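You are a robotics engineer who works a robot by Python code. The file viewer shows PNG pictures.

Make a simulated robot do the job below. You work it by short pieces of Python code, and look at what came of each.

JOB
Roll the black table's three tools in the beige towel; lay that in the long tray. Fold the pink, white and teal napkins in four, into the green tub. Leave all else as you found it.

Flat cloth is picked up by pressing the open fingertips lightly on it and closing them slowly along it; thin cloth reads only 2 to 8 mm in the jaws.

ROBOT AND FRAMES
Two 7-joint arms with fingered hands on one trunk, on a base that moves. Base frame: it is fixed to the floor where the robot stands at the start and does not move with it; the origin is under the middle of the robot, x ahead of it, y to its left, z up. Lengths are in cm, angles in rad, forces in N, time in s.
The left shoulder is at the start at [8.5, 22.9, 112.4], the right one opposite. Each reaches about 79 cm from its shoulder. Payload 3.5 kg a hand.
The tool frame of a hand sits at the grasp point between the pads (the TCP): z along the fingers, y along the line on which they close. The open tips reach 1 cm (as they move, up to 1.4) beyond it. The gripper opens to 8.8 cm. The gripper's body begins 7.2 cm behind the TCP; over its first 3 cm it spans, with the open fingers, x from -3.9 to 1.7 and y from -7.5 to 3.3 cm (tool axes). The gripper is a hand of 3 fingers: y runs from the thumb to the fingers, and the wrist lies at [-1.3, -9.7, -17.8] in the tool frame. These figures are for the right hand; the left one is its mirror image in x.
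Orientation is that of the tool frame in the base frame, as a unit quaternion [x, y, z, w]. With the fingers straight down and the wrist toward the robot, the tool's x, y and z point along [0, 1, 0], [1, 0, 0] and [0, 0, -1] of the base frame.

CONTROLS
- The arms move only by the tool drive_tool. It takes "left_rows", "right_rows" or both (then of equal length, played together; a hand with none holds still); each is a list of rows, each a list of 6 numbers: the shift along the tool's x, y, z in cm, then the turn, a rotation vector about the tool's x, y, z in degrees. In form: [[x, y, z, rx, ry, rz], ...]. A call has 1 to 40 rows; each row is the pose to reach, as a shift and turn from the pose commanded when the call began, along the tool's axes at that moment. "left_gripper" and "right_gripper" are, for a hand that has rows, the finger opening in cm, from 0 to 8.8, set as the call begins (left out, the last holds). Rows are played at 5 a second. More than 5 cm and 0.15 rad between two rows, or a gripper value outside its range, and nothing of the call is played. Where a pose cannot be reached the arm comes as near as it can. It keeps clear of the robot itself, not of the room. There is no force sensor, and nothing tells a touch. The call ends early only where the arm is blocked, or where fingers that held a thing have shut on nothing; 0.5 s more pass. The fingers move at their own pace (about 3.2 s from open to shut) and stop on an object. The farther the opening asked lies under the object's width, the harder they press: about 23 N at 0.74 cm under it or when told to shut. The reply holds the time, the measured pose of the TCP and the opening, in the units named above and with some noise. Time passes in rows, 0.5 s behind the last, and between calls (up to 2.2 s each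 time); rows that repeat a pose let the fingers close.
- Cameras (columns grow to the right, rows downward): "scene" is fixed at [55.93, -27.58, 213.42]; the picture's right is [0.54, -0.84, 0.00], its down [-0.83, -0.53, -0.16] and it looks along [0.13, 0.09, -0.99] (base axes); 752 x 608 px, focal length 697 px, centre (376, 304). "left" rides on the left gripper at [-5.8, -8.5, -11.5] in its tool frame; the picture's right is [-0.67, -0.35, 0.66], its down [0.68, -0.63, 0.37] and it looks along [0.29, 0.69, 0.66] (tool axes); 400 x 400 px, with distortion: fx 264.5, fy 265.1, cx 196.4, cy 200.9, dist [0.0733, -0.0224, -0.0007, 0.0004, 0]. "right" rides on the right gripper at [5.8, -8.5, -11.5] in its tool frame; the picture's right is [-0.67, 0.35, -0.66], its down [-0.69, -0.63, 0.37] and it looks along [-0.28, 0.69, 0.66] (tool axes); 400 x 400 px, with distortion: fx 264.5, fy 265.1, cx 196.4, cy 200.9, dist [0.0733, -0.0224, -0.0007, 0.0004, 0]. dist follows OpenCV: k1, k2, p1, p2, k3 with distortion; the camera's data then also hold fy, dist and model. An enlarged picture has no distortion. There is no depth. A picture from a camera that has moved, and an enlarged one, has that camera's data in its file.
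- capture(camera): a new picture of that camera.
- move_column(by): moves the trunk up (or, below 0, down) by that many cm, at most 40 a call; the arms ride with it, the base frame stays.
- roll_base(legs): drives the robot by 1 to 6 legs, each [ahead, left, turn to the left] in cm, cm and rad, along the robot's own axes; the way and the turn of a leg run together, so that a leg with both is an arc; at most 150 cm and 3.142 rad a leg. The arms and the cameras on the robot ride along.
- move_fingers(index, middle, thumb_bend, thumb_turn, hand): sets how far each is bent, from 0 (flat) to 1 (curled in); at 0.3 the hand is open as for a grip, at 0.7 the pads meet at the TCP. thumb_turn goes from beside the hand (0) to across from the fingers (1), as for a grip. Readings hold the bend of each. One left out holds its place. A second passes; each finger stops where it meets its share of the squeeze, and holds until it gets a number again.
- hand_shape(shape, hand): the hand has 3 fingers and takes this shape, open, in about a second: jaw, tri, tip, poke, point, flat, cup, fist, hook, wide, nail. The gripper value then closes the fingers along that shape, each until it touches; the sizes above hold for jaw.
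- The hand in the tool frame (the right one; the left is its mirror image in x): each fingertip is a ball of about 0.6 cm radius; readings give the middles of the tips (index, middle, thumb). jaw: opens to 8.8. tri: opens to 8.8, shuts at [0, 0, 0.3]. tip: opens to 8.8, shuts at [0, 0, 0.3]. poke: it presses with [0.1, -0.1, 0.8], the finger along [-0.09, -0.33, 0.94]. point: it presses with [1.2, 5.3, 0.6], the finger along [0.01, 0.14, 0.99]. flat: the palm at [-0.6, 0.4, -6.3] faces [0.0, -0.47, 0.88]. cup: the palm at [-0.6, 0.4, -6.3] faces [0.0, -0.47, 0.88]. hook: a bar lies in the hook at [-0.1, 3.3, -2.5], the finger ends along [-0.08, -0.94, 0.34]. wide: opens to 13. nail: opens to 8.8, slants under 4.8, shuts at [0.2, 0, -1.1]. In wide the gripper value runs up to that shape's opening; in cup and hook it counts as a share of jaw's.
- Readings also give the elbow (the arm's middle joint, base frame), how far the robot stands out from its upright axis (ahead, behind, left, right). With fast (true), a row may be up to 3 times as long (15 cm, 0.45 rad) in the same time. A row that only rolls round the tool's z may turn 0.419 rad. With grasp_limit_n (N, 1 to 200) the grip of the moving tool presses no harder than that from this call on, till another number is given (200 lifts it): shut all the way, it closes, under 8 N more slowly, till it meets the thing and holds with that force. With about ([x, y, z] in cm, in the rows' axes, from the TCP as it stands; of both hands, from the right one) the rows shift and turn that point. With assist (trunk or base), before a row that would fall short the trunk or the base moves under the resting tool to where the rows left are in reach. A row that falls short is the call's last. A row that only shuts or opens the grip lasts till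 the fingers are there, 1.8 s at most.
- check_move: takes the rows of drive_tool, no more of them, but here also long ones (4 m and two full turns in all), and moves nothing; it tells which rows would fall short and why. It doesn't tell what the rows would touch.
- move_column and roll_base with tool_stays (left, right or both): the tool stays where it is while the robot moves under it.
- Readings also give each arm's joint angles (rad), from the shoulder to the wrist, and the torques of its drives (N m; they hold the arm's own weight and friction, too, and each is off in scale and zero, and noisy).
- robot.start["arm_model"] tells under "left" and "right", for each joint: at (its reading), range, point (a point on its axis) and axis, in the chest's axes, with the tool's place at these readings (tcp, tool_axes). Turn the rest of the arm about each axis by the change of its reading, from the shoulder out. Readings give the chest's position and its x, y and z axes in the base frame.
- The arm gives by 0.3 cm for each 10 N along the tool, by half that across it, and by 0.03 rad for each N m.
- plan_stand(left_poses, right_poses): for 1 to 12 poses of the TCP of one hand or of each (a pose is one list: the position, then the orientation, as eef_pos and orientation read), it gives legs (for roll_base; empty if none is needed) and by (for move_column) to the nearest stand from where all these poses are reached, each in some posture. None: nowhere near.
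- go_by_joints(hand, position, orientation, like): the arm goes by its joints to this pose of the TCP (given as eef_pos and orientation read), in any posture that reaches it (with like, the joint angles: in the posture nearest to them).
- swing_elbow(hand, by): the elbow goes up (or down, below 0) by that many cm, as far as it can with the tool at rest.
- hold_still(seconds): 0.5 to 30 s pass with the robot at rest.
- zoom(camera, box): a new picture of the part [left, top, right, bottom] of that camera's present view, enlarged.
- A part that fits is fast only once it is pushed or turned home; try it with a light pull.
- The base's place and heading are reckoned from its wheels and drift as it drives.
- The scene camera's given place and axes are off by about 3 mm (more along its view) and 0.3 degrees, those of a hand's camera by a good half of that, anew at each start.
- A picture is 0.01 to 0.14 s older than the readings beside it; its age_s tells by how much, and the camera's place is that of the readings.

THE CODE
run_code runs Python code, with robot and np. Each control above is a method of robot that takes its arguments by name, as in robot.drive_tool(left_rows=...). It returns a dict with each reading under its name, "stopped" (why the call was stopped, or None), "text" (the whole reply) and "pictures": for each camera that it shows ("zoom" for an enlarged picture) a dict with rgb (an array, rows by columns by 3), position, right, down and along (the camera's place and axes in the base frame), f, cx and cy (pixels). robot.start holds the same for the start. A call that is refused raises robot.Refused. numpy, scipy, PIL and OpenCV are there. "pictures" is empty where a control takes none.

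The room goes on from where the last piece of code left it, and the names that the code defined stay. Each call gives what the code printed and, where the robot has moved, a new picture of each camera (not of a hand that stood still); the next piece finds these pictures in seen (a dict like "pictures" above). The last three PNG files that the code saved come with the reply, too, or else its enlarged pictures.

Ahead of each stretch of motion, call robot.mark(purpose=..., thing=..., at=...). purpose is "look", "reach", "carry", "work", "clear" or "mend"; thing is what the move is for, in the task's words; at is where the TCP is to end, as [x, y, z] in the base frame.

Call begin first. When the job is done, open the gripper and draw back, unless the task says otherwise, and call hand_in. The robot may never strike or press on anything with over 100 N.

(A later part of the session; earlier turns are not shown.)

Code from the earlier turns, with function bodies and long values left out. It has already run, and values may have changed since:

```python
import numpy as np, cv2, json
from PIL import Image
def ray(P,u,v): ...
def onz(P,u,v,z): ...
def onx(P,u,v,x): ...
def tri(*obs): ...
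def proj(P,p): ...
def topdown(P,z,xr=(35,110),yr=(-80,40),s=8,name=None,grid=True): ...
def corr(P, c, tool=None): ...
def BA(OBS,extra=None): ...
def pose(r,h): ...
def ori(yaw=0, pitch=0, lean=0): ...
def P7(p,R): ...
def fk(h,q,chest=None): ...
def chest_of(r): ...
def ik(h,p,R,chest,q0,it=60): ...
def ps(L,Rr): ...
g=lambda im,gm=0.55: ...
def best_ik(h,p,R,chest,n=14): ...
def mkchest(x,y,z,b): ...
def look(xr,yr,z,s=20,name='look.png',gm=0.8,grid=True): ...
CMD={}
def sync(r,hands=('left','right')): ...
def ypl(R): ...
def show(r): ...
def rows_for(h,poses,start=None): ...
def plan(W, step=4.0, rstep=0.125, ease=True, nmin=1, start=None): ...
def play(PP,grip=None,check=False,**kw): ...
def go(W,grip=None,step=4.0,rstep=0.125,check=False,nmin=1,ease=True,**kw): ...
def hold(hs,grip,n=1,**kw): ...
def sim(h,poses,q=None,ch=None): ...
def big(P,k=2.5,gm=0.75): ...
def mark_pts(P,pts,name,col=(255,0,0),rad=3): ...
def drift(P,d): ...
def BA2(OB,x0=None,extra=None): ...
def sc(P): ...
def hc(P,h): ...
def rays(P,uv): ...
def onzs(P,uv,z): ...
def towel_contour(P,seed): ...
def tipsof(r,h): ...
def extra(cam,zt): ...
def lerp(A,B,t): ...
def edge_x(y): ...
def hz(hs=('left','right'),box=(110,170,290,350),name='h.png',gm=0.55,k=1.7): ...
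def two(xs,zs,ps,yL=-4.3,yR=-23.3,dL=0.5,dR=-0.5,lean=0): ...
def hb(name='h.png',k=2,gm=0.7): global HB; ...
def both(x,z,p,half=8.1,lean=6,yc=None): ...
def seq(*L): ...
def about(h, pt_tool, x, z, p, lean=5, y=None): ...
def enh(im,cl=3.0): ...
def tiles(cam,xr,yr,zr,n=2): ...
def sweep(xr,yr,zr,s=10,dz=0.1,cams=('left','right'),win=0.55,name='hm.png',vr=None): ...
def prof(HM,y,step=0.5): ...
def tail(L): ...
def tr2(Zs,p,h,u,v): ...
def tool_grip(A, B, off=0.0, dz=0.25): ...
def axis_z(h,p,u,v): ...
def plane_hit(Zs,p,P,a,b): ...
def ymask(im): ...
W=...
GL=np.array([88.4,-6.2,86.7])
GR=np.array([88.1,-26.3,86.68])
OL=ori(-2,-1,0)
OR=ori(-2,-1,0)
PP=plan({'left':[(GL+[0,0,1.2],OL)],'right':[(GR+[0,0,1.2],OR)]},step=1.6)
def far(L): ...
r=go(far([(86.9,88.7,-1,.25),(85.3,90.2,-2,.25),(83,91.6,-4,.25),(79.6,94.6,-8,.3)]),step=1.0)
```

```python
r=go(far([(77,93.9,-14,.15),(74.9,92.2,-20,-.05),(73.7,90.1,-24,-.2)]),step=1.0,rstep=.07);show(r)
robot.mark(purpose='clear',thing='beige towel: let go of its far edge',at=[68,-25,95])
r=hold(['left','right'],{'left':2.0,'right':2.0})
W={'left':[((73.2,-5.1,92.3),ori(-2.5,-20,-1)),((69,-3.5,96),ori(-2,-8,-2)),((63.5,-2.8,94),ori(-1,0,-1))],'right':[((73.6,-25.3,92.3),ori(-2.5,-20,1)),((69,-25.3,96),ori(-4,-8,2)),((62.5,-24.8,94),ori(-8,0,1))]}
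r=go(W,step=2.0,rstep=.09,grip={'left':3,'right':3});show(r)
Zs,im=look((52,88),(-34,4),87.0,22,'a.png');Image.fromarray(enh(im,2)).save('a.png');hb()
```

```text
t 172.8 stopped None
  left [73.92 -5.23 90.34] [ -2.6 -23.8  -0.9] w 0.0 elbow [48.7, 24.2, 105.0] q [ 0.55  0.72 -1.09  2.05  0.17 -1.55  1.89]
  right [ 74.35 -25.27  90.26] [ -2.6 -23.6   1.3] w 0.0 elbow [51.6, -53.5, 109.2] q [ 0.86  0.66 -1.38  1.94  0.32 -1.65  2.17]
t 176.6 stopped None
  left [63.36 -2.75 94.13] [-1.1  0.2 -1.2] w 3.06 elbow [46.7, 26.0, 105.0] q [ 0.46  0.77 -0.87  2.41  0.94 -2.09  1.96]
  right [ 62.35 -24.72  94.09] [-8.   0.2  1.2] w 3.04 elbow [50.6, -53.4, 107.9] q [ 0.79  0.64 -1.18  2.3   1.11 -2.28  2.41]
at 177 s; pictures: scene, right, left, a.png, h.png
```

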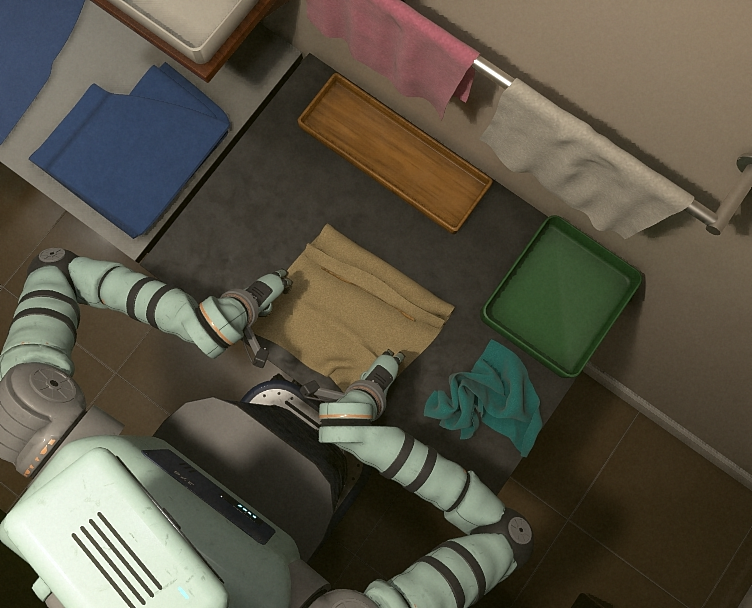

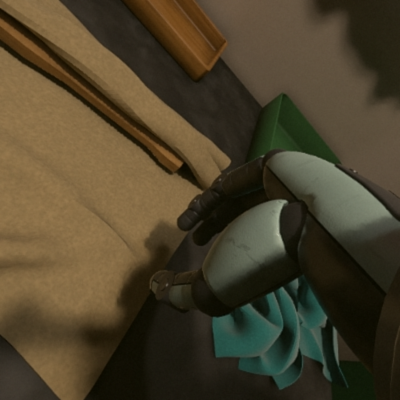

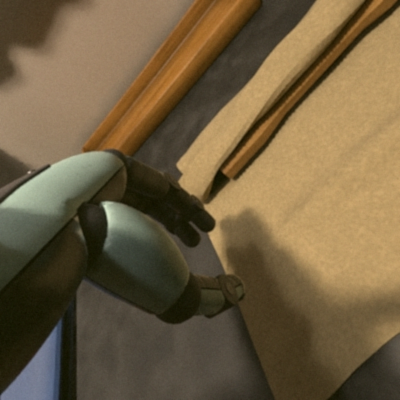

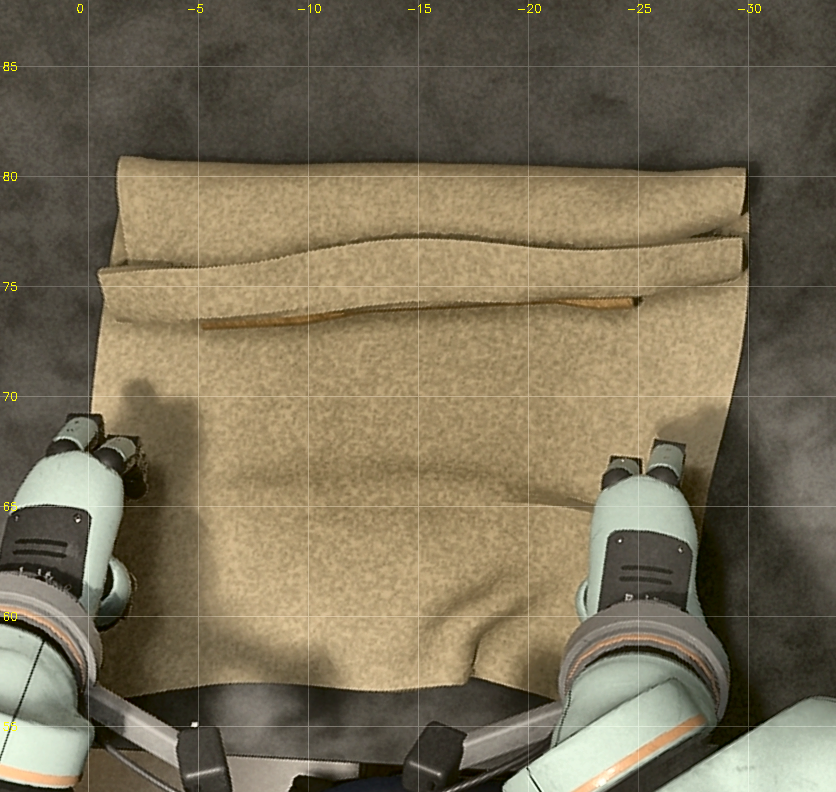

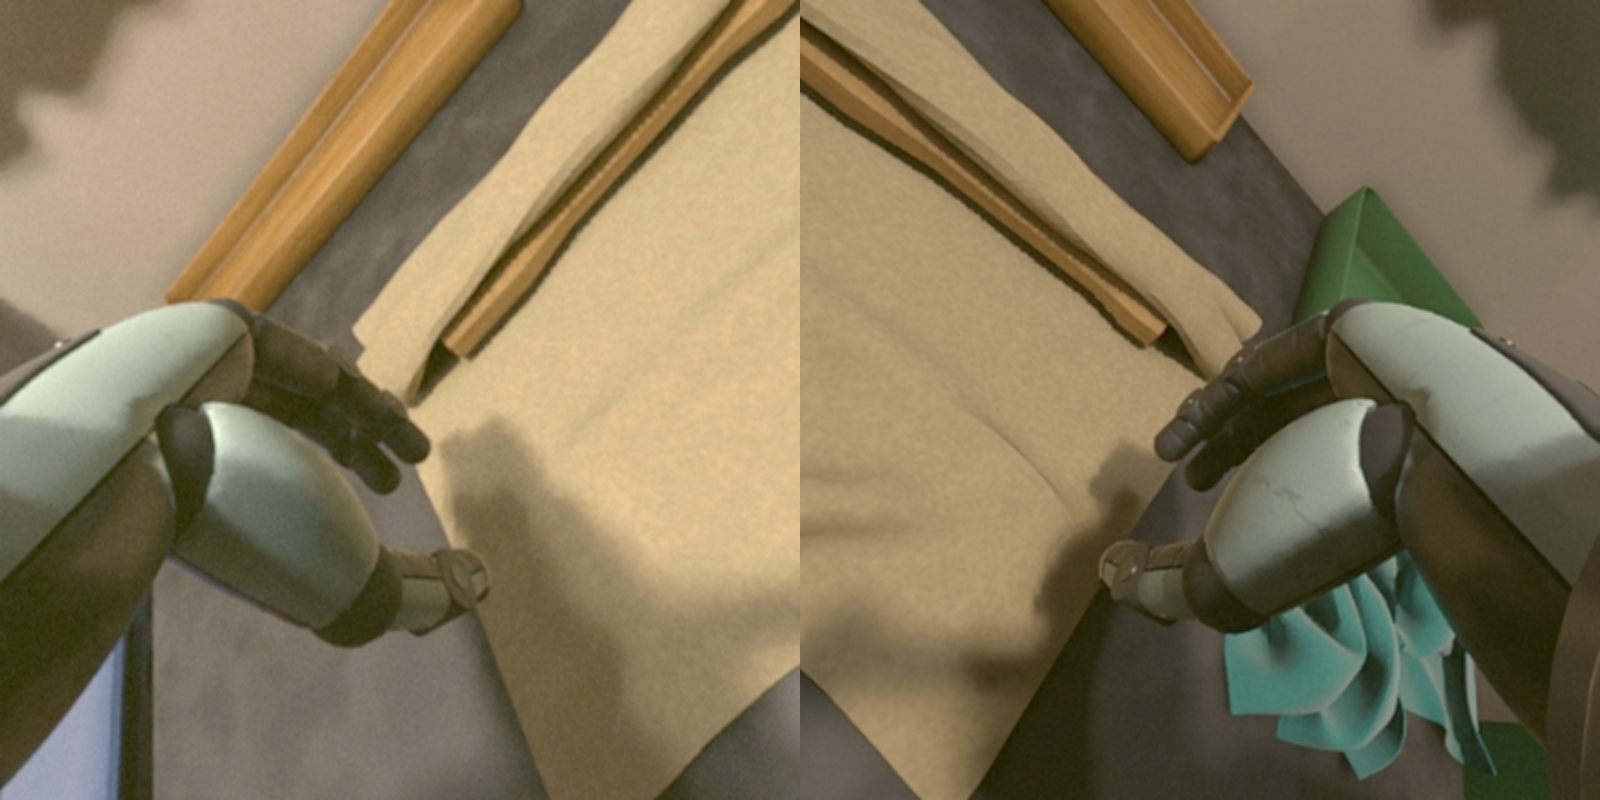

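```python
HM=sweep((70,83),(-31,1),(85.8,92),s=16,dz=0.1,win=0.33)
for y in (-3,-6,-8,-11,-14,-17,-20,-22,-24,-27): prof(HM,y,.5)
```

```text
y -3 70.1:86.4 70.6:86.4 71.1:86.3 71.6:86.3 72.1:89.3 72.6:87.0 73.1:87.0 73.6:87.5 74.1:88.1 74.6:91.5 75.1:91.5 75.6:86.5 76.1:90.7 76.6:89.1 77.1:89.2 77.6:88.9 78.6:88.2 79.1:88.1 79.6:87.8 80.1:87.7 80.6:87.7 81.1:87.7 81.6:86.9 82.1:86.8 82.6:86.7
y -6 70.1:87.5 71.6:89.4 72.1:86.9 72.6:89.0 73.1:89.1 73.6:86.4 74.1:86.4 74.6:91.7 75.1:91.7 75.6:85.9 76.1:85.9 76.6:87.1 77.1:86.1 78.1:91.3 78.6:86.2 79.1:90.2 79.6:88.1 80.1:88.1 80.6:88.1 81.1:89.3 81.6:89.2 82.1:90.2 82.6:90.1
y -8 71.6:90.9 72.1:89.4 72.6:86.7 73.1:89.2 73.6:89.2 74.1:86.3 74.6:91.6 75.1:91.6 75.6:91.6 76.1:86.0 76.6:85.8 77.1:86.3 79.1:88.4 79.6:88.2 80.1:88.2 80.6:88.2 81.1:88.3 81.6:91.7 82.1:89.6 82.6:89.7
y -11 70.1:90.2 70.6:90.2 71.1:86.3 71.6:86.4 72.1:86.4 72.6:86.7 73.1:89.3 73.6:86.7 74.1:86.7 74.6:90.5 75.1:90.5 75.6:91.2 76.1:91.2 76.6:87.0 77.1:87.1 77.6:87.1 78.1:86.5 78.6:92.0 79.1:88.3 79.6:88.1 80.1:88.0 80.6:88.0 81.1:88.0 81.6:90.4 82.1:90.4
y -14 70.1:86.3 70.6:86.3 71.1:87.0 72.1:90.7 72.6:87.1 73.1:87.0 73.6:88.9 74.1:86.9 74.6:90.5 75.1:90.5 75.6:90.7 76.1:90.7 76.6:90.8 77.1:86.9 77.6:86.9 78.1:86.9 78.6:87.3 79.1:92.0 79.6:87.9 80.1:87.8 80.6:88.2 81.1:88.2 81.6:90.6 82.1:88.0 82.6:88.1
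y -17 70.1:86.2 70.6:86.3 71.1:86.3 71.6:86.3 72.1:86.3 72.6:86.3 73.1:86.3 73.6:88.8 74.1:88.9 74.6:86.9 75.1:90.5 75.6:90.7 76.1:90.8 76.6:90.8 77.1:90.0 77.6:86.9 78.1:86.2 78.6:85.9 79.1:85.9 79.6:88.2 80.1:88.2 80.6:88.2 81.1:88.2 81.6:91.8 82.1:90.2 82.6:85.8
y -20 70.1:86.4 70.6:86.4 71.1:86.4 71.6:86.5 72.1:91.3 72.6:90.9 73.1:88.9 73.6:86.7 74.1:86.9 74.6:86.9 75.1:89.2 75.6:91.0 76.1:87.7 76.6:85.8 77.1:90.2 77.6:86.8 78.1:86.0 79.1:88.1 79.6:88.1 80.1:88.1 80.6:88.2 81.6:86.0
y -22 70.1:86.3 70.6:86.3 71.1:86.3 71.6:86.3 72.1:86.3 72.6:86.3 73.1:86.9 73.6:86.8 74.1:89.1 74.6:89.1 75.1:91.4 75.6:91.4 76.1:87.7 76.6:86.0 77.1:86.7 77.6:86.7 78.1:86.7 78.6:89.0 79.1:88.5 79.6:88.5 80.1:88.5 80.6:88.6 81.1:87.6 82.6:86.7
y -24 70.1:86.3 70.6:86.3 71.1:86.3 71.6:86.3 72.1:86.3 72.6:86.3 73.1:87.0 73.6:89.5 74.1:89.5 74.6:89.5 75.1:91.5 75.6:91.5 76.1:91.5 76.6:86.4 77.1:86.5 77.6:87.3 78.1:86.3 79.1:88.7 79.6:88.6 80.1:88.6 80.6:89.5 81.1:91.4 81.6:91.9 82.1:91.9 82.6:86.9
y -27 70.1:89.2 70.6:89.2 71.1:86.2 71.6:86.2 72.1:86.3 72.6:86.3 73.1:86.3 73.6:86.3 74.1:87.1 74.6:87.1 75.1:87.1 75.6:91.4 76.1:91.5 76.6:91.5 77.1:89.8 77.6:89.7 78.1:86.3 78.6:89.3 79.1:89.1 79.6:89.1 80.1:89.1 80.6:86.5 81.1:88.3 82.1:91.3 82.6:90.1
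at 177 s; pictures: hm.png
```

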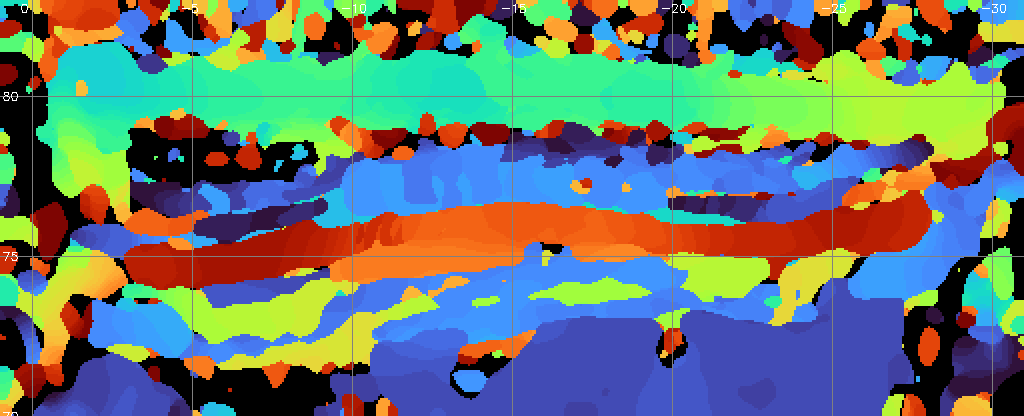

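```python
robot.mark(purpose='work',thing='beige towel: stroke the inner edge down round the tools',at=[70.2,-23.3,89.1])
oL=ori(0,0,-4);oR=ori(0,0,4)
W={'left':[((71,-5.5,95.5),oL),((75.2,-6.6,93.6),oL),((75.2,-6.6,90.6),oL)],'right':[((71,-24,95.5),oR),((76.1,-23.6,94),oR),((76.1,-23.6,91.15),oR)]}
r=go(W,step=2.2)
W={'left':[((73,-6.5,90.55),oL),((71.2,-6.4,90.3),oL),((69.6,-6.3,88.9),oL)],'right':[((74,-23.5,91.0),oR),((72.2,-23.4,90.5),oR),((70.4,-23.3,89.0),oR)]}
r=go(W,step=1.0);show(r)
Zs,im=look((52,88),(-34,4),87.0,22,'a.png');Image.fromarray(enh(im,2)).save('a.png');hb()
```

```text
t 181.0 stopped None
  left [69.49 -6.28 89.06] [-0.   0.2 -4. ] w 3.06 elbow [48.7, 22.6, 104.0] q [ 0.53  0.65 -0.92  2.08  0.74 -1.77  1.8 ]
  right [ 70.22 -23.23  89.1 ] [0.1 0.2 4.1] w 3.04 elbow [51.0, -52.9, 108.1] q [ 0.8   0.62 -1.17  1.95  0.81 -1.66  1.89]
at 181 s; pictures: scene, right, left, a.png, h.png
```

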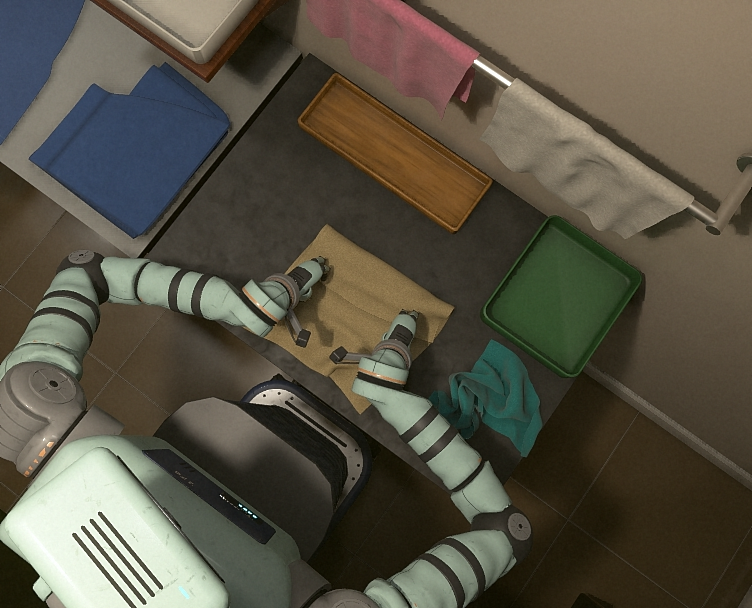

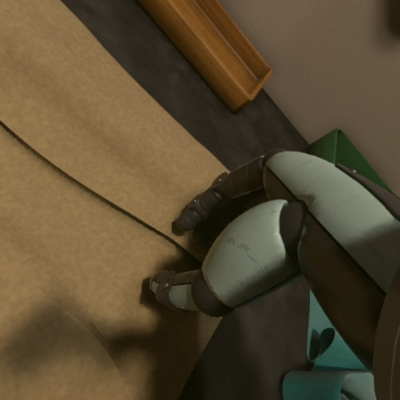

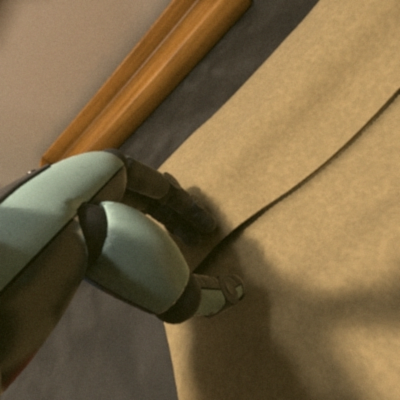

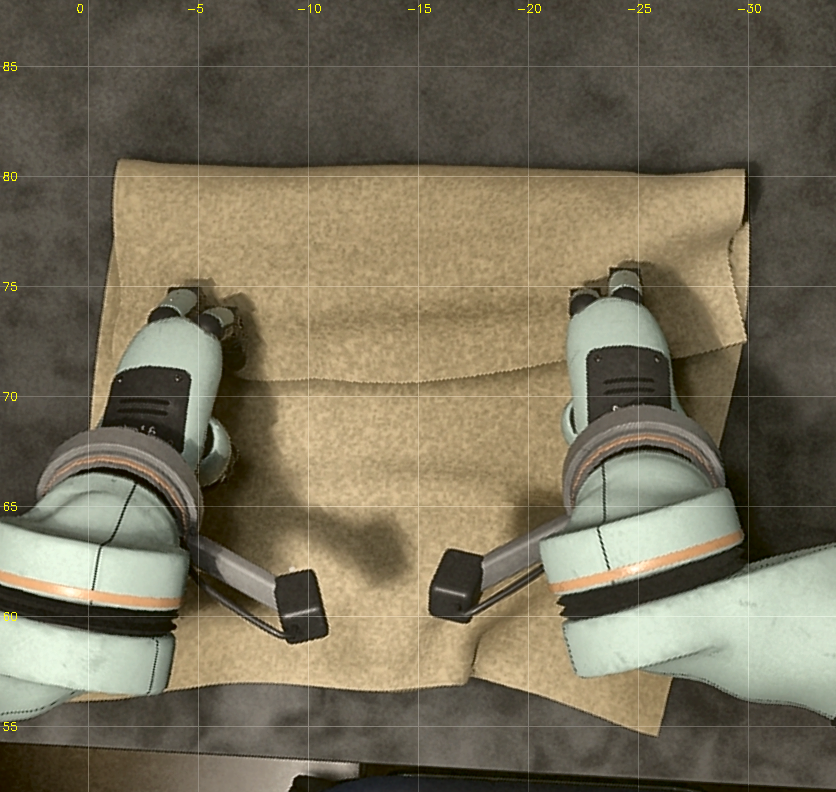

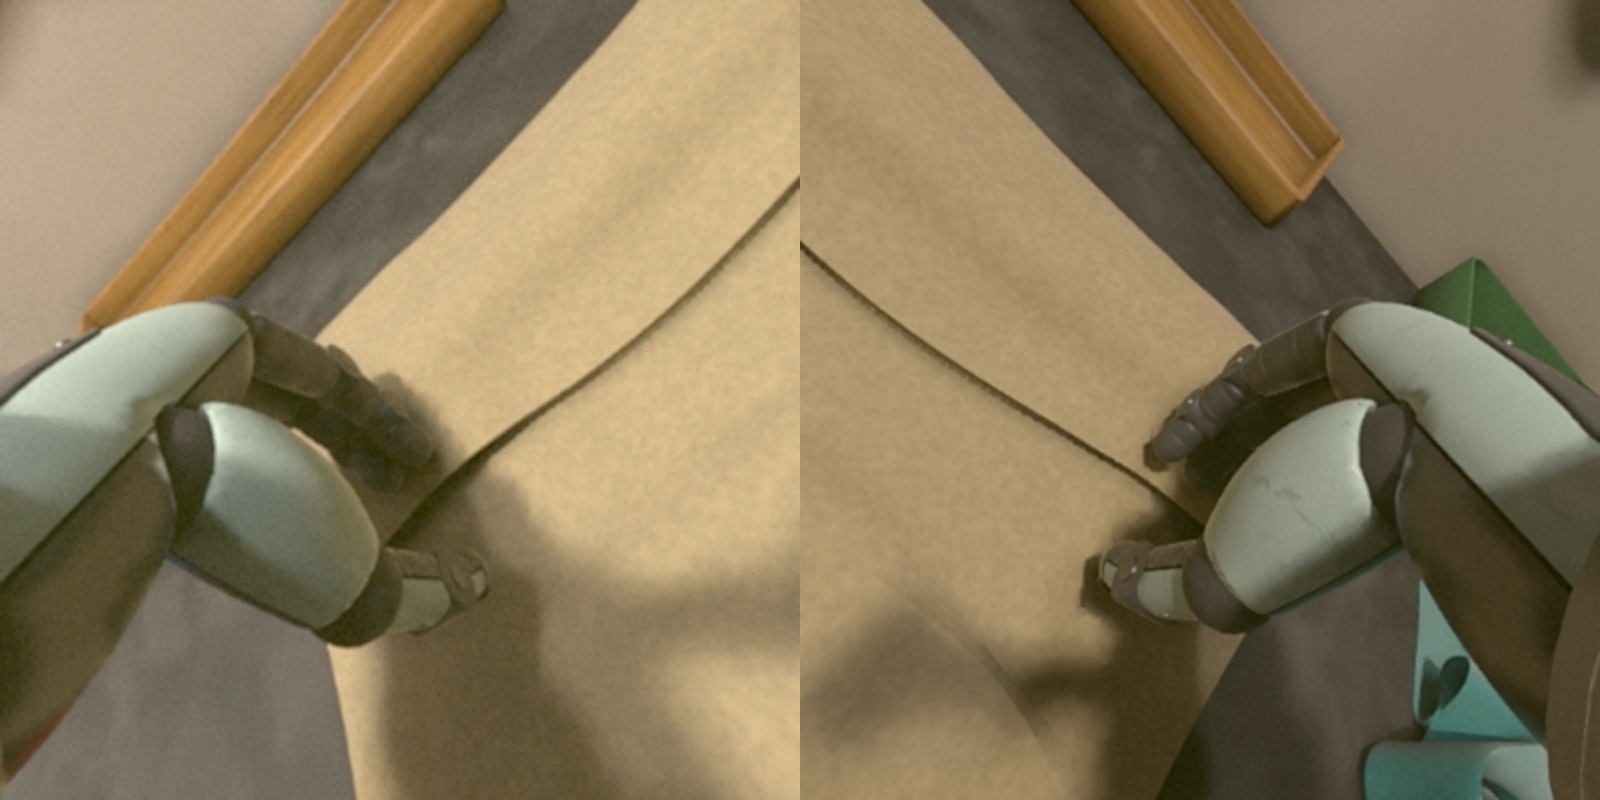

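```python
GL=np.array([58.05,-3.8,86.68]);GR=np.array([57.3,-22.0,86.66]);OL=ori(6,-2,-1);OR=ori(-12,-2,1)
robot.mark(purpose='reach',thing='near edge of the beige towel',at=[float(a) for a in GR])
W={'left':[((68,-6,90.6),ori(1,1,-4)),((61.5,-4.4,91),ori(4,4,-2)),(GL+[0.3,0,2.2],ori(6,1,-1))],'right':[((68.6,-23.2,90.6),ori(-1,1,4)),((61.3,-22.4,91),ori(-8,4,2)),(GR+[0.3,0,2.2],ori(-12,1,1))]}
go({'left':W['left']+[(GL,OL)],'right':W['right']+[(GR,OR)]},check=True,step=2)
r=go(W,step=2.2,grip={'left':3,'right':3});show(r)
ims=[]
for h,yr in (('left',(-13,4)),('right',(-30,-13))):
    im=topdown(hc(big(robot.capture(camera=h)['pictures'][h]),h),86.35,(51,64),yr,36)
    for t in tipsof(r,h): cv2.circle(im,(int((yr[1]-t[1])*36),int((64-t[0])*36)),22,(0,255,0),1)
    ims.append(im)
Image.fromarray(np.hstack(ims)).save('a.png')
```

```text
10 rows; every row is in reach
left fingertips at the last pose, as now bent (base frame): [[60.1, -4.1, 86.6], [60.0, -2.7, 86.6], [55.8, -4.1, 86.5]]
right fingertips at the last pose, as now bent (base frame): [[59.3, -21.9, 86.6], [59.0, -23.3, 86.5], [55.1, -21.5, 86.5]]
t 182.9 stopped None
  left [58.29 -3.76 89.04] [ 5.9  1.1 -1.2] w 3.06 elbow [42.0, 24.1, 101.1] q [ 0.29  0.66 -1.01  2.39  0.7  -2.17  2.1 ]
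  right [ 57.43 -21.9   88.99] [-11.7   1.2   1. ] w 3.04 elbow [46.2, -49.8, 102.0] q [ 0.59  0.47 -1.27  2.23  0.95 -2.42  2.52]
at 183 s; pictures: scene, right, left, a.png
```

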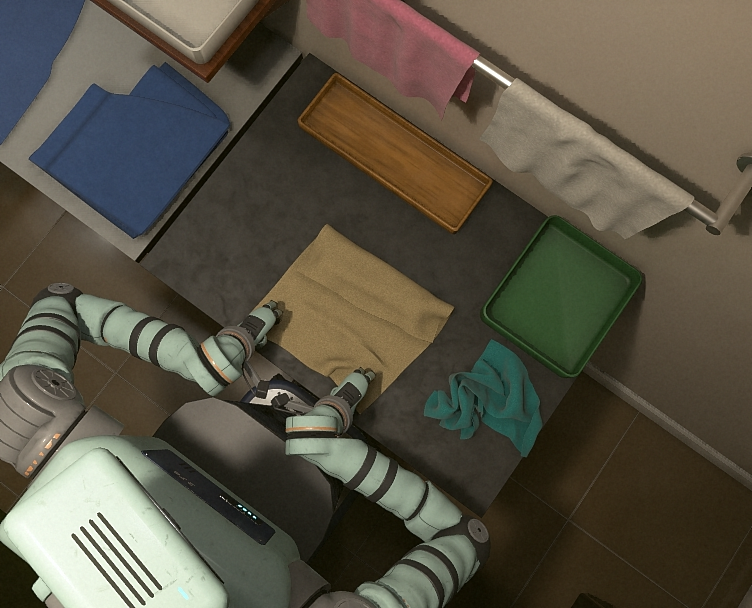

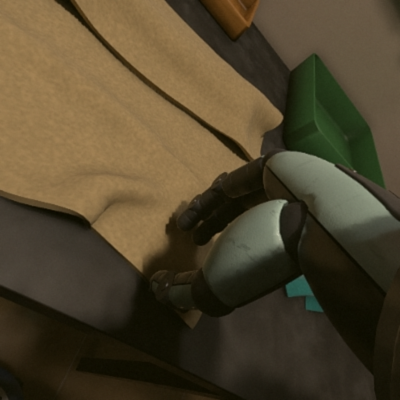

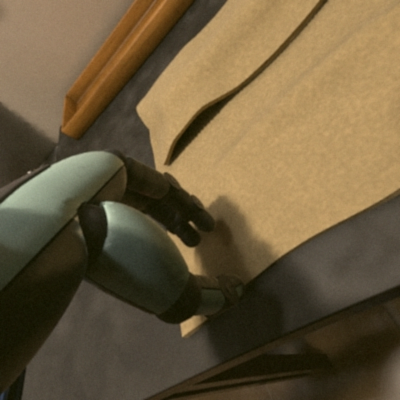

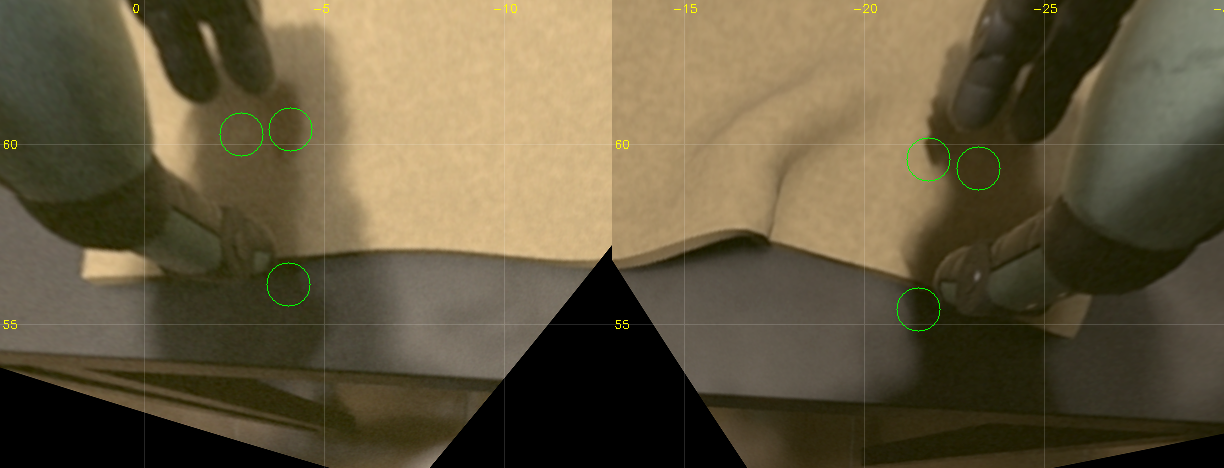

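```python
GL=np.array([58.3,-3.8,86.68]);GR=np.array([57.45,-22.0,86.66])
r=go({'left':[(GL,OL)],'right':[(GR,OR)]},step=1.0,grasp_limit_n=12)
r=hold(['left','right'],{'left':0,'right':0});show(r);print(r['left_fingertips'],r['right_fingertips'])
hz(box=(120,170,290,340))
Zs,im=look((52,88),(-34,4),87.0,22,'a.png');Image.fromarray(enh(im,2)).save('a.png')
```

```text
t 186.7 stopped None
  left [58.25 -3.85 87.17] [ 5.9 -2.4 -1.4] w 0.0 elbow [41.7, 24.7, 101.4] q [ 0.29  0.69 -1.09  2.34  0.53 -2.06  2.11]
  right [ 57.37 -21.89  87.19] [-12.2  -2.3   1.2] w 0.0 elbow [46.1, -49.9, 101.8] q [ 0.59  0.48 -1.35  2.19  0.8  -2.34  2.53]
[[-0.4, 0.55, 0.36], [1.06, 0.48, 0.28], [0.22, -0.87, 0.32]] [[0.95, 0.51, 0.41], [-0.9, 0.72, 0.36], [-0.01, -0.49, 0.41]]
at 187 s; pictures: scene, right, left, h.png, a.png
```

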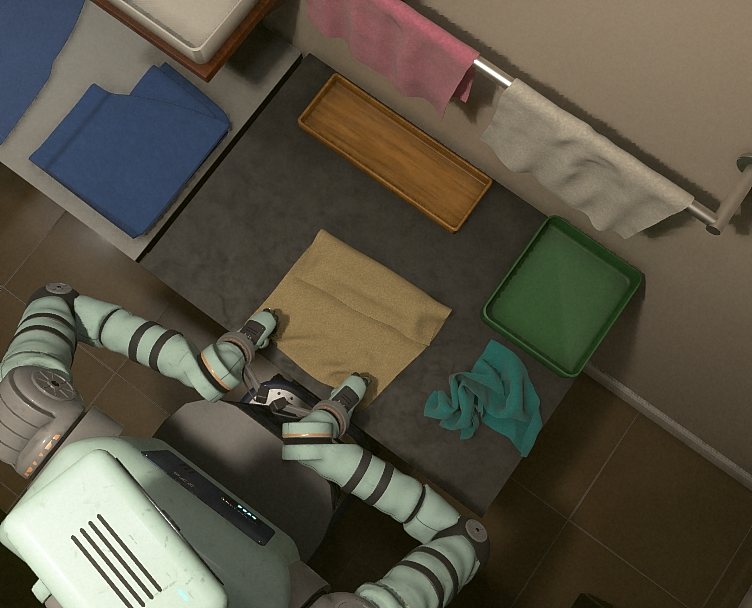

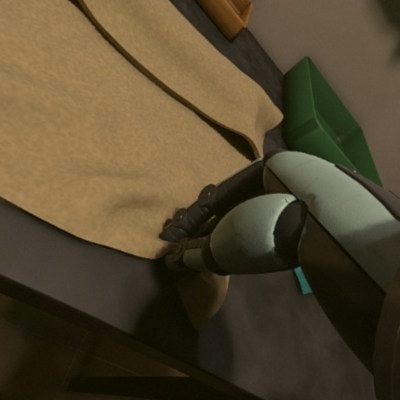

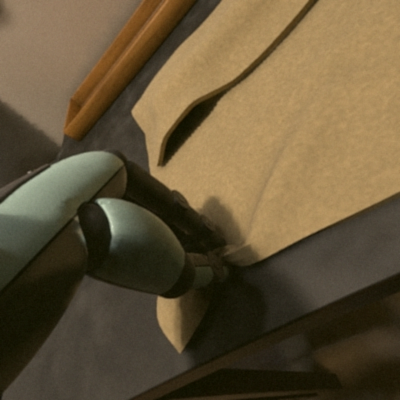

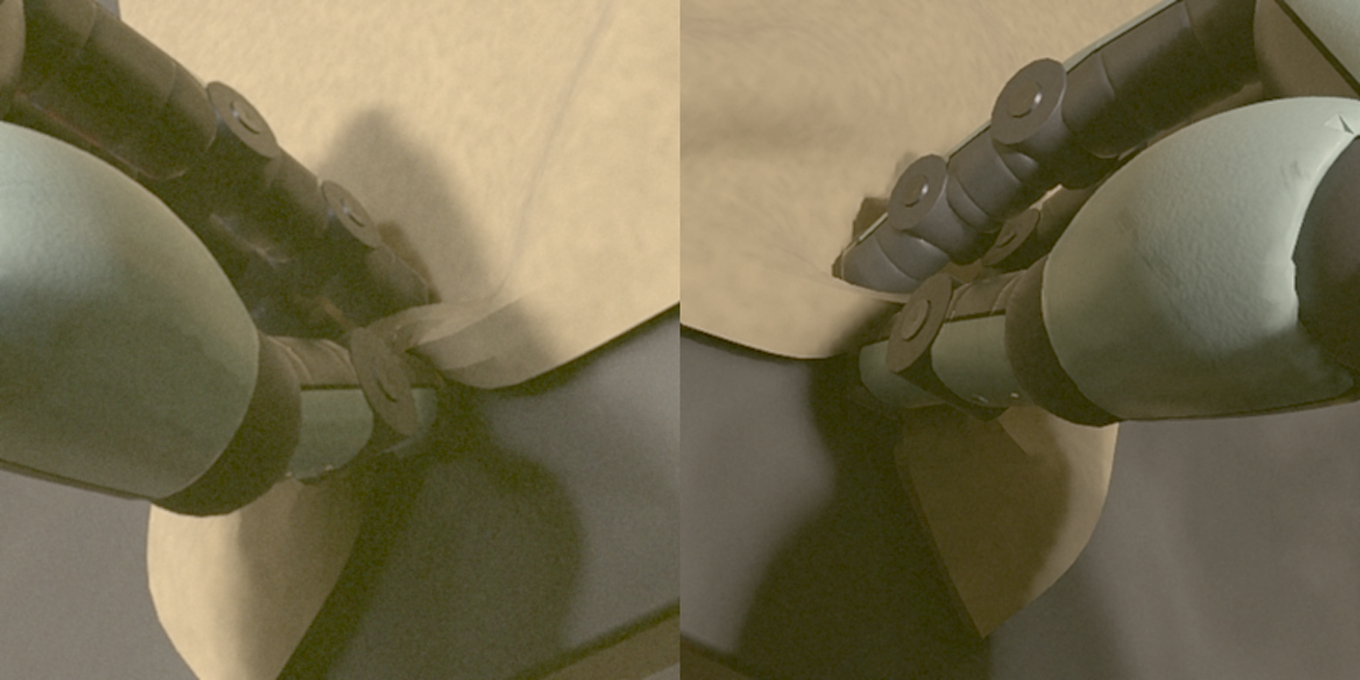

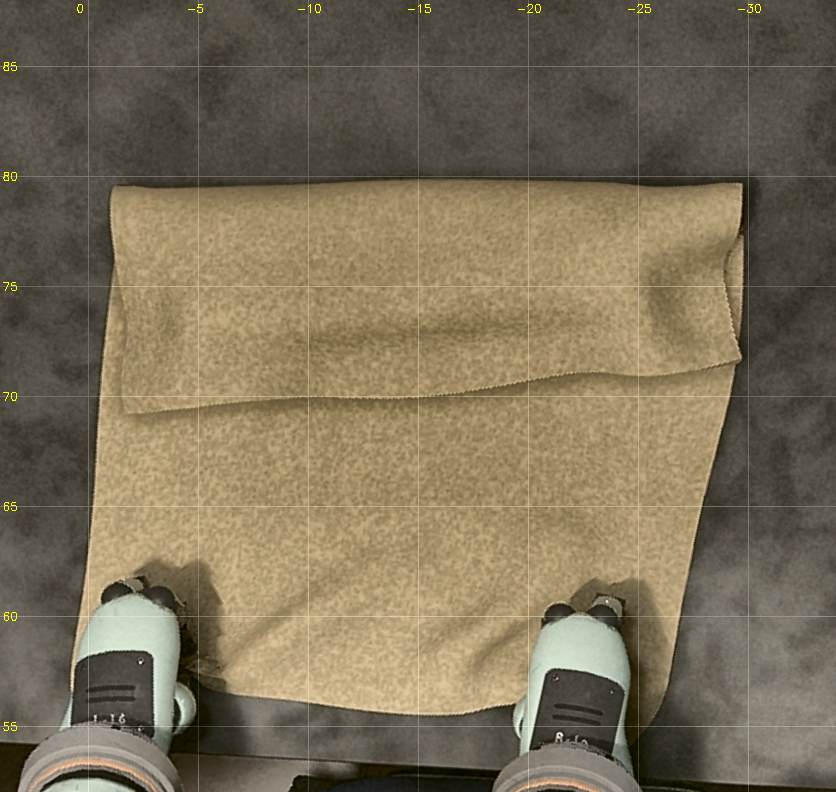

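```python
WL=[((59.3,-3.9,90.5),ori(4,4,-2)),((63.2,-4.3,96.0),ori(1,10,-3)),((71.8,-5.2,100.3),ori(-1,14,-3)),((77.0,-5.7,99.2),ori(-1,18,-3))]
WR=[((58.5,-22.1,91),ori(-9,4,2)),((63.0,-22.9,97.5),ori(-4,10,3)),((73.2,-24.2,102.4),ori(-1,13,3)),((79.6,-24.8,101.0),ori(0,15,3))]
WL2=[((80.2,-5.9,96.4),ori(-1,22,-3)),((82.3,-6.1,91.5),ori(-1,26,-3)),((82.0,-6.2,88.0),ori(-1,28,-3))]
WR2=[((83.2,-25.1,97.8),ori(0,17,3)),((85.5,-25.3,92),ori(0,19,3)),((85.0,-25.4,88.0),ori(0,20,3))]
go({'left':WL+WL2,'right':WR+WR2},check=True,step=1.8)
robot.mark(purpose='work',thing='beige towel: roll it on round the tools',at=[85,-25.4,88])
r=go({'left':WL,'right':WR},step=1.8);show(r)
Zs,im=look((62,92),(-34,4),88.0,22,'a.png');Image.fromarray(enh(im,2)).save('a.png');hb()
```

```text
27 rows; every row is in reach
left fingertips at the last pose, as now bent (base frame): [[82.2, -6.6, 87.6], [82.2, -5.2, 87.6], [81.0, -6.0, 88.3]]
right fingertips at the last pose, as now bent (base frame): [[85.2, -24.4, 87.6], [85.4, -26.2, 87.5], [84.3, -25.3, 87.9]]
t 191.1 stopped None
  left [76.99 -5.66 99.38] [-0.8 17.9 -3.1] w 0.0 elbow [56.2, 17.0, 108.0] q [ 0.81  0.5  -0.54  1.76  1.48 -2.27  1.71]
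  right [ 79.52 -24.68 101.09] [ 0.1 15.1  3.3] w 0.0 elbow [56.3, -47.2, 111.5] q [ 0.99  0.44 -0.67  1.57  1.41 -2.07  1.58]
at 191 s; pictures: scene, right, left, a.png, h.png
```

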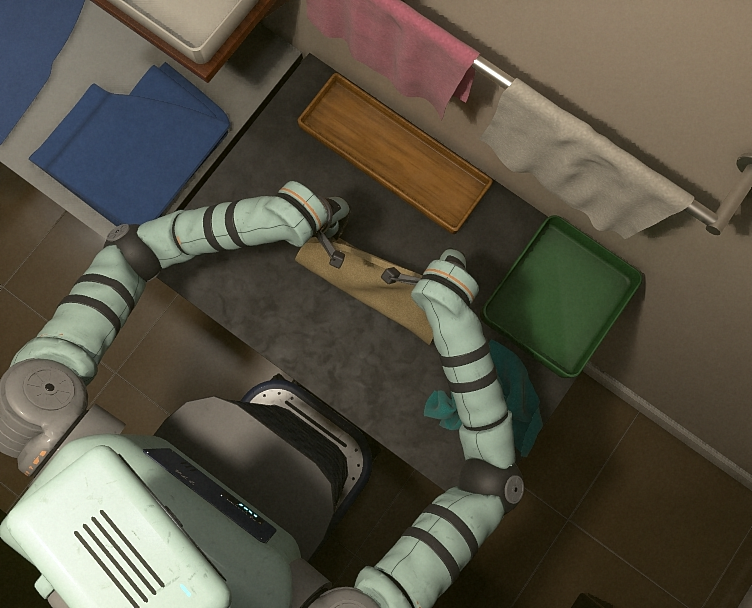

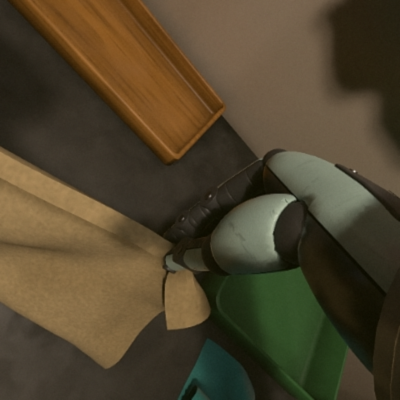

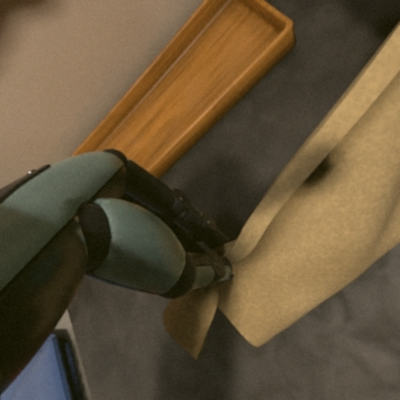

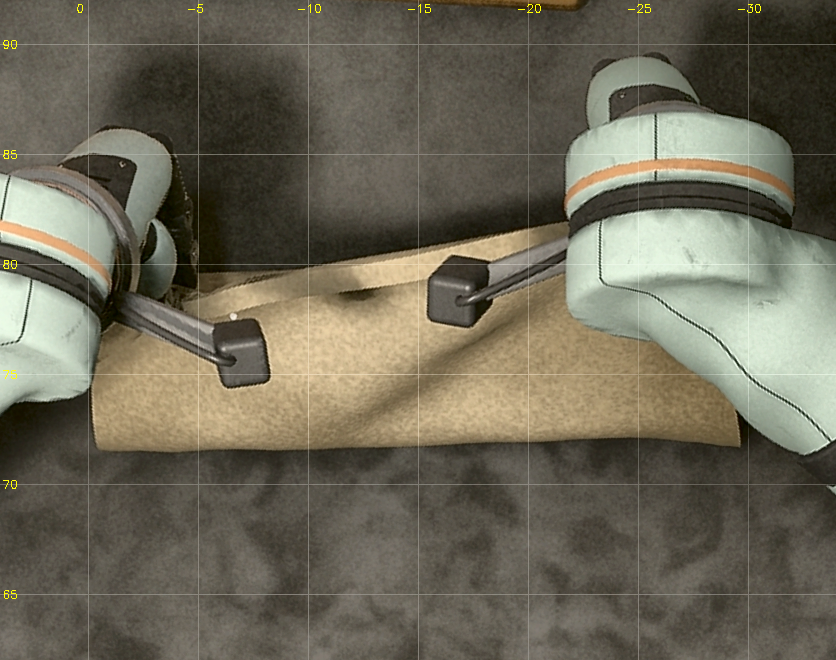

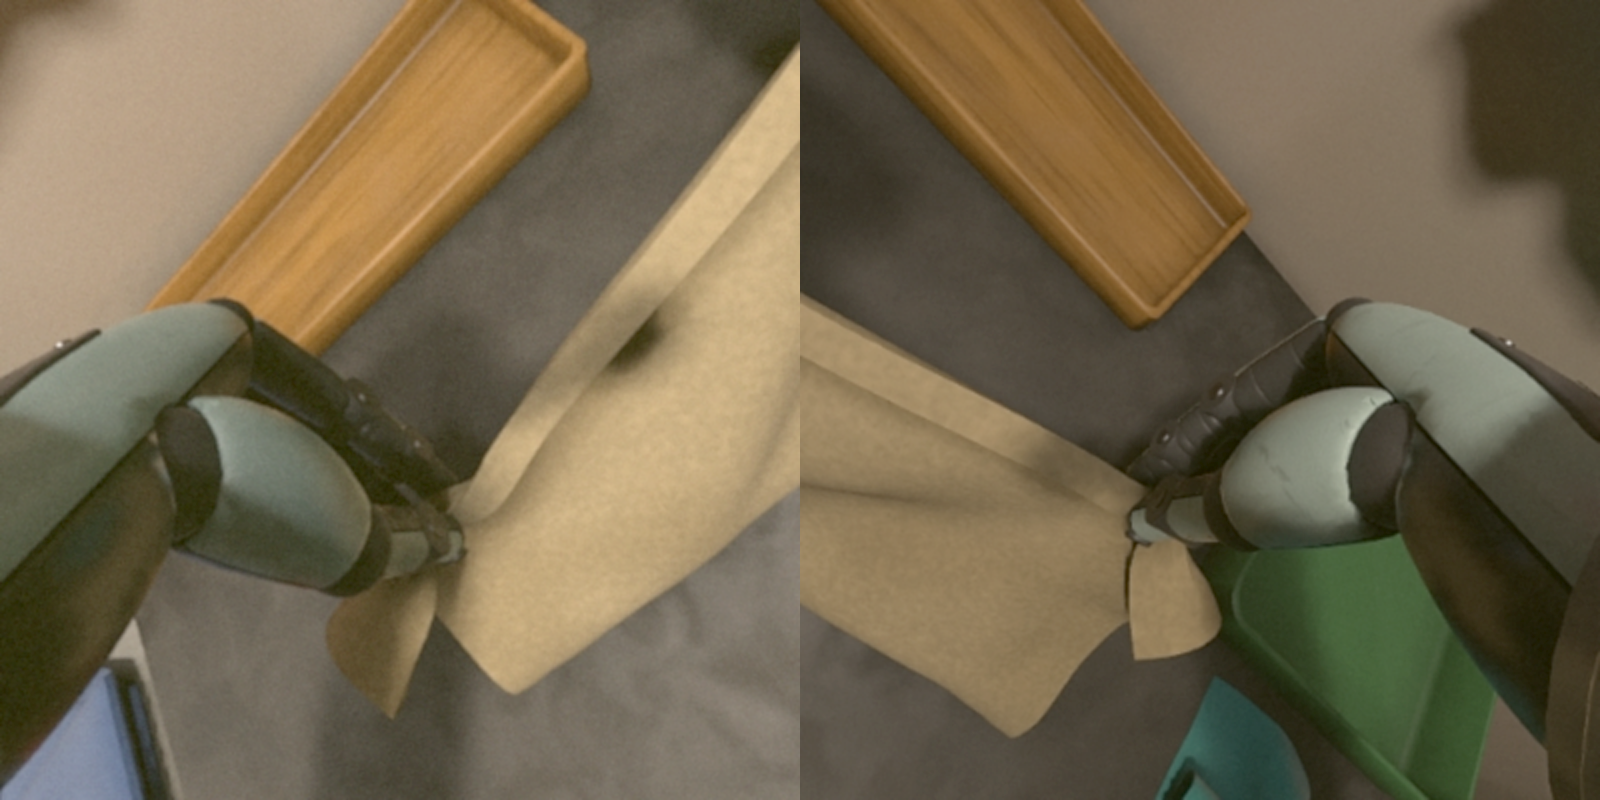

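```python
import inspect
print(WL2); print(WR2)
print({h:(np.round(CMD[h][0],2)) for h in CMD})
Zs,im=look((55,108),(-45,20),88,12,'a.png')
hb()
```

```text
[((80.2, -5.9, 96.4), Rotation.from_matrix(array([[-0.002,  0.927, -0.375],
                            [ 0.999, -0.016, -0.046],
                            [-0.049, -0.375, -0.926]]))), ((82.3, -6.1, 91.5), Rotation.from_matrix(array([[-0.006,  0.899, -0.439],
                            [ 0.999, -0.016, -0.045],
                            [-0.047, -0.438, -0.898]]))), ((82.0, -6.2, 88.0), Rotation.from_matrix(array([[-0.007,  0.883, -0.47 ],
                            [ 0.999, -0.015, -0.044],
                            [-0.046, -0.469, -0.882]])))]
[((83.2, -25.1, 97.8), Rotation.from_matrix(array([[ 0.015,  0.956, -0.292],
                            [ 0.999, -0.   ,  0.052],
                            [ 0.05 , -0.292, -0.955]]))), ((85.5, -25.3, 92), Rotation.from_matrix(array([[ 0.017,  0.946, -0.325],
                            [ 0.999, -0.   ,  0.052],
                            [ 0.049, -0.326, -0.944]]))), ((85.0, -25.4, 88.0), Rotation.from_matrix(array([[ 0.018,  0.94 , -0.342],
                            [ 0.999,  0.   ,  0.052],
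                            [ 0.049, -0.342, -0.938]])))]
{'left': array([77. , -5.7, 99.2]), 'right': array([ 79.6, -24.8, 101. ])}
at 191 s; pictures: a.png, h.png
```

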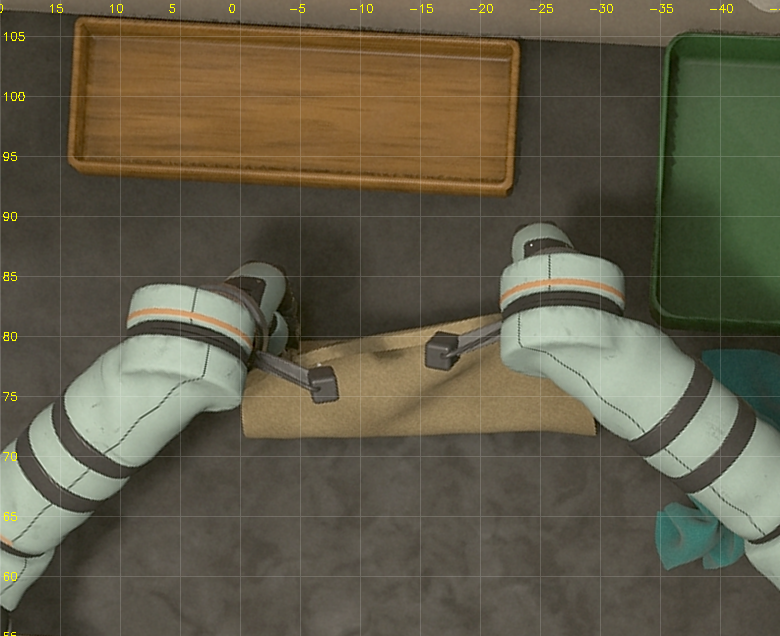

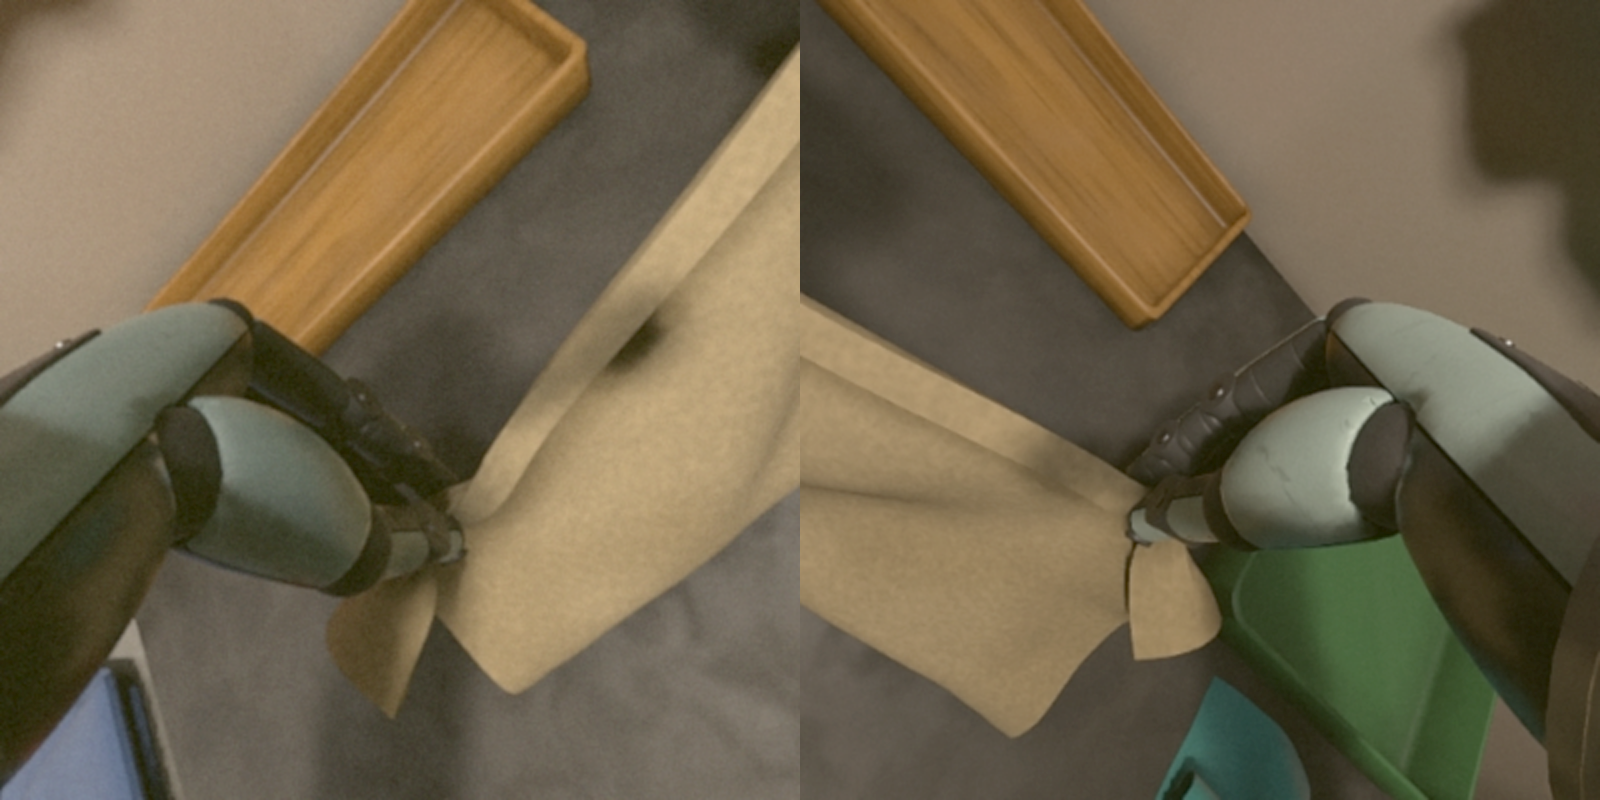

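```python
robot.mark(purpose='work',thing='beige towel: wind the outer layer over the tools',at=[83.5,-15.8,88])
r=go({'left':WL2,'right':WR2},step=1.6)
show(r)
Zs,im=look((55,108),(-45,20),88,12,'a.png')
hb()
```

```text
t 193.6 stopped None
  left [81.97 -6.19 88.19] [-0.8 27.7 -3.3] w 0.0 elbow [57.2, 11.8, 107.5] q [ 0.86  0.34 -0.57  1.15  1.23 -1.85  1.24]
  right [ 85.   -25.23  88.11] [ 0.3 19.8  3.1] w 0.0 elbow [56.61, -41.7, 110.2] q [ 1.01  0.25 -0.72  0.94  1.12 -1.54  1.08]
at 194 s; pictures: scene, right, left, a.png, h.png
```

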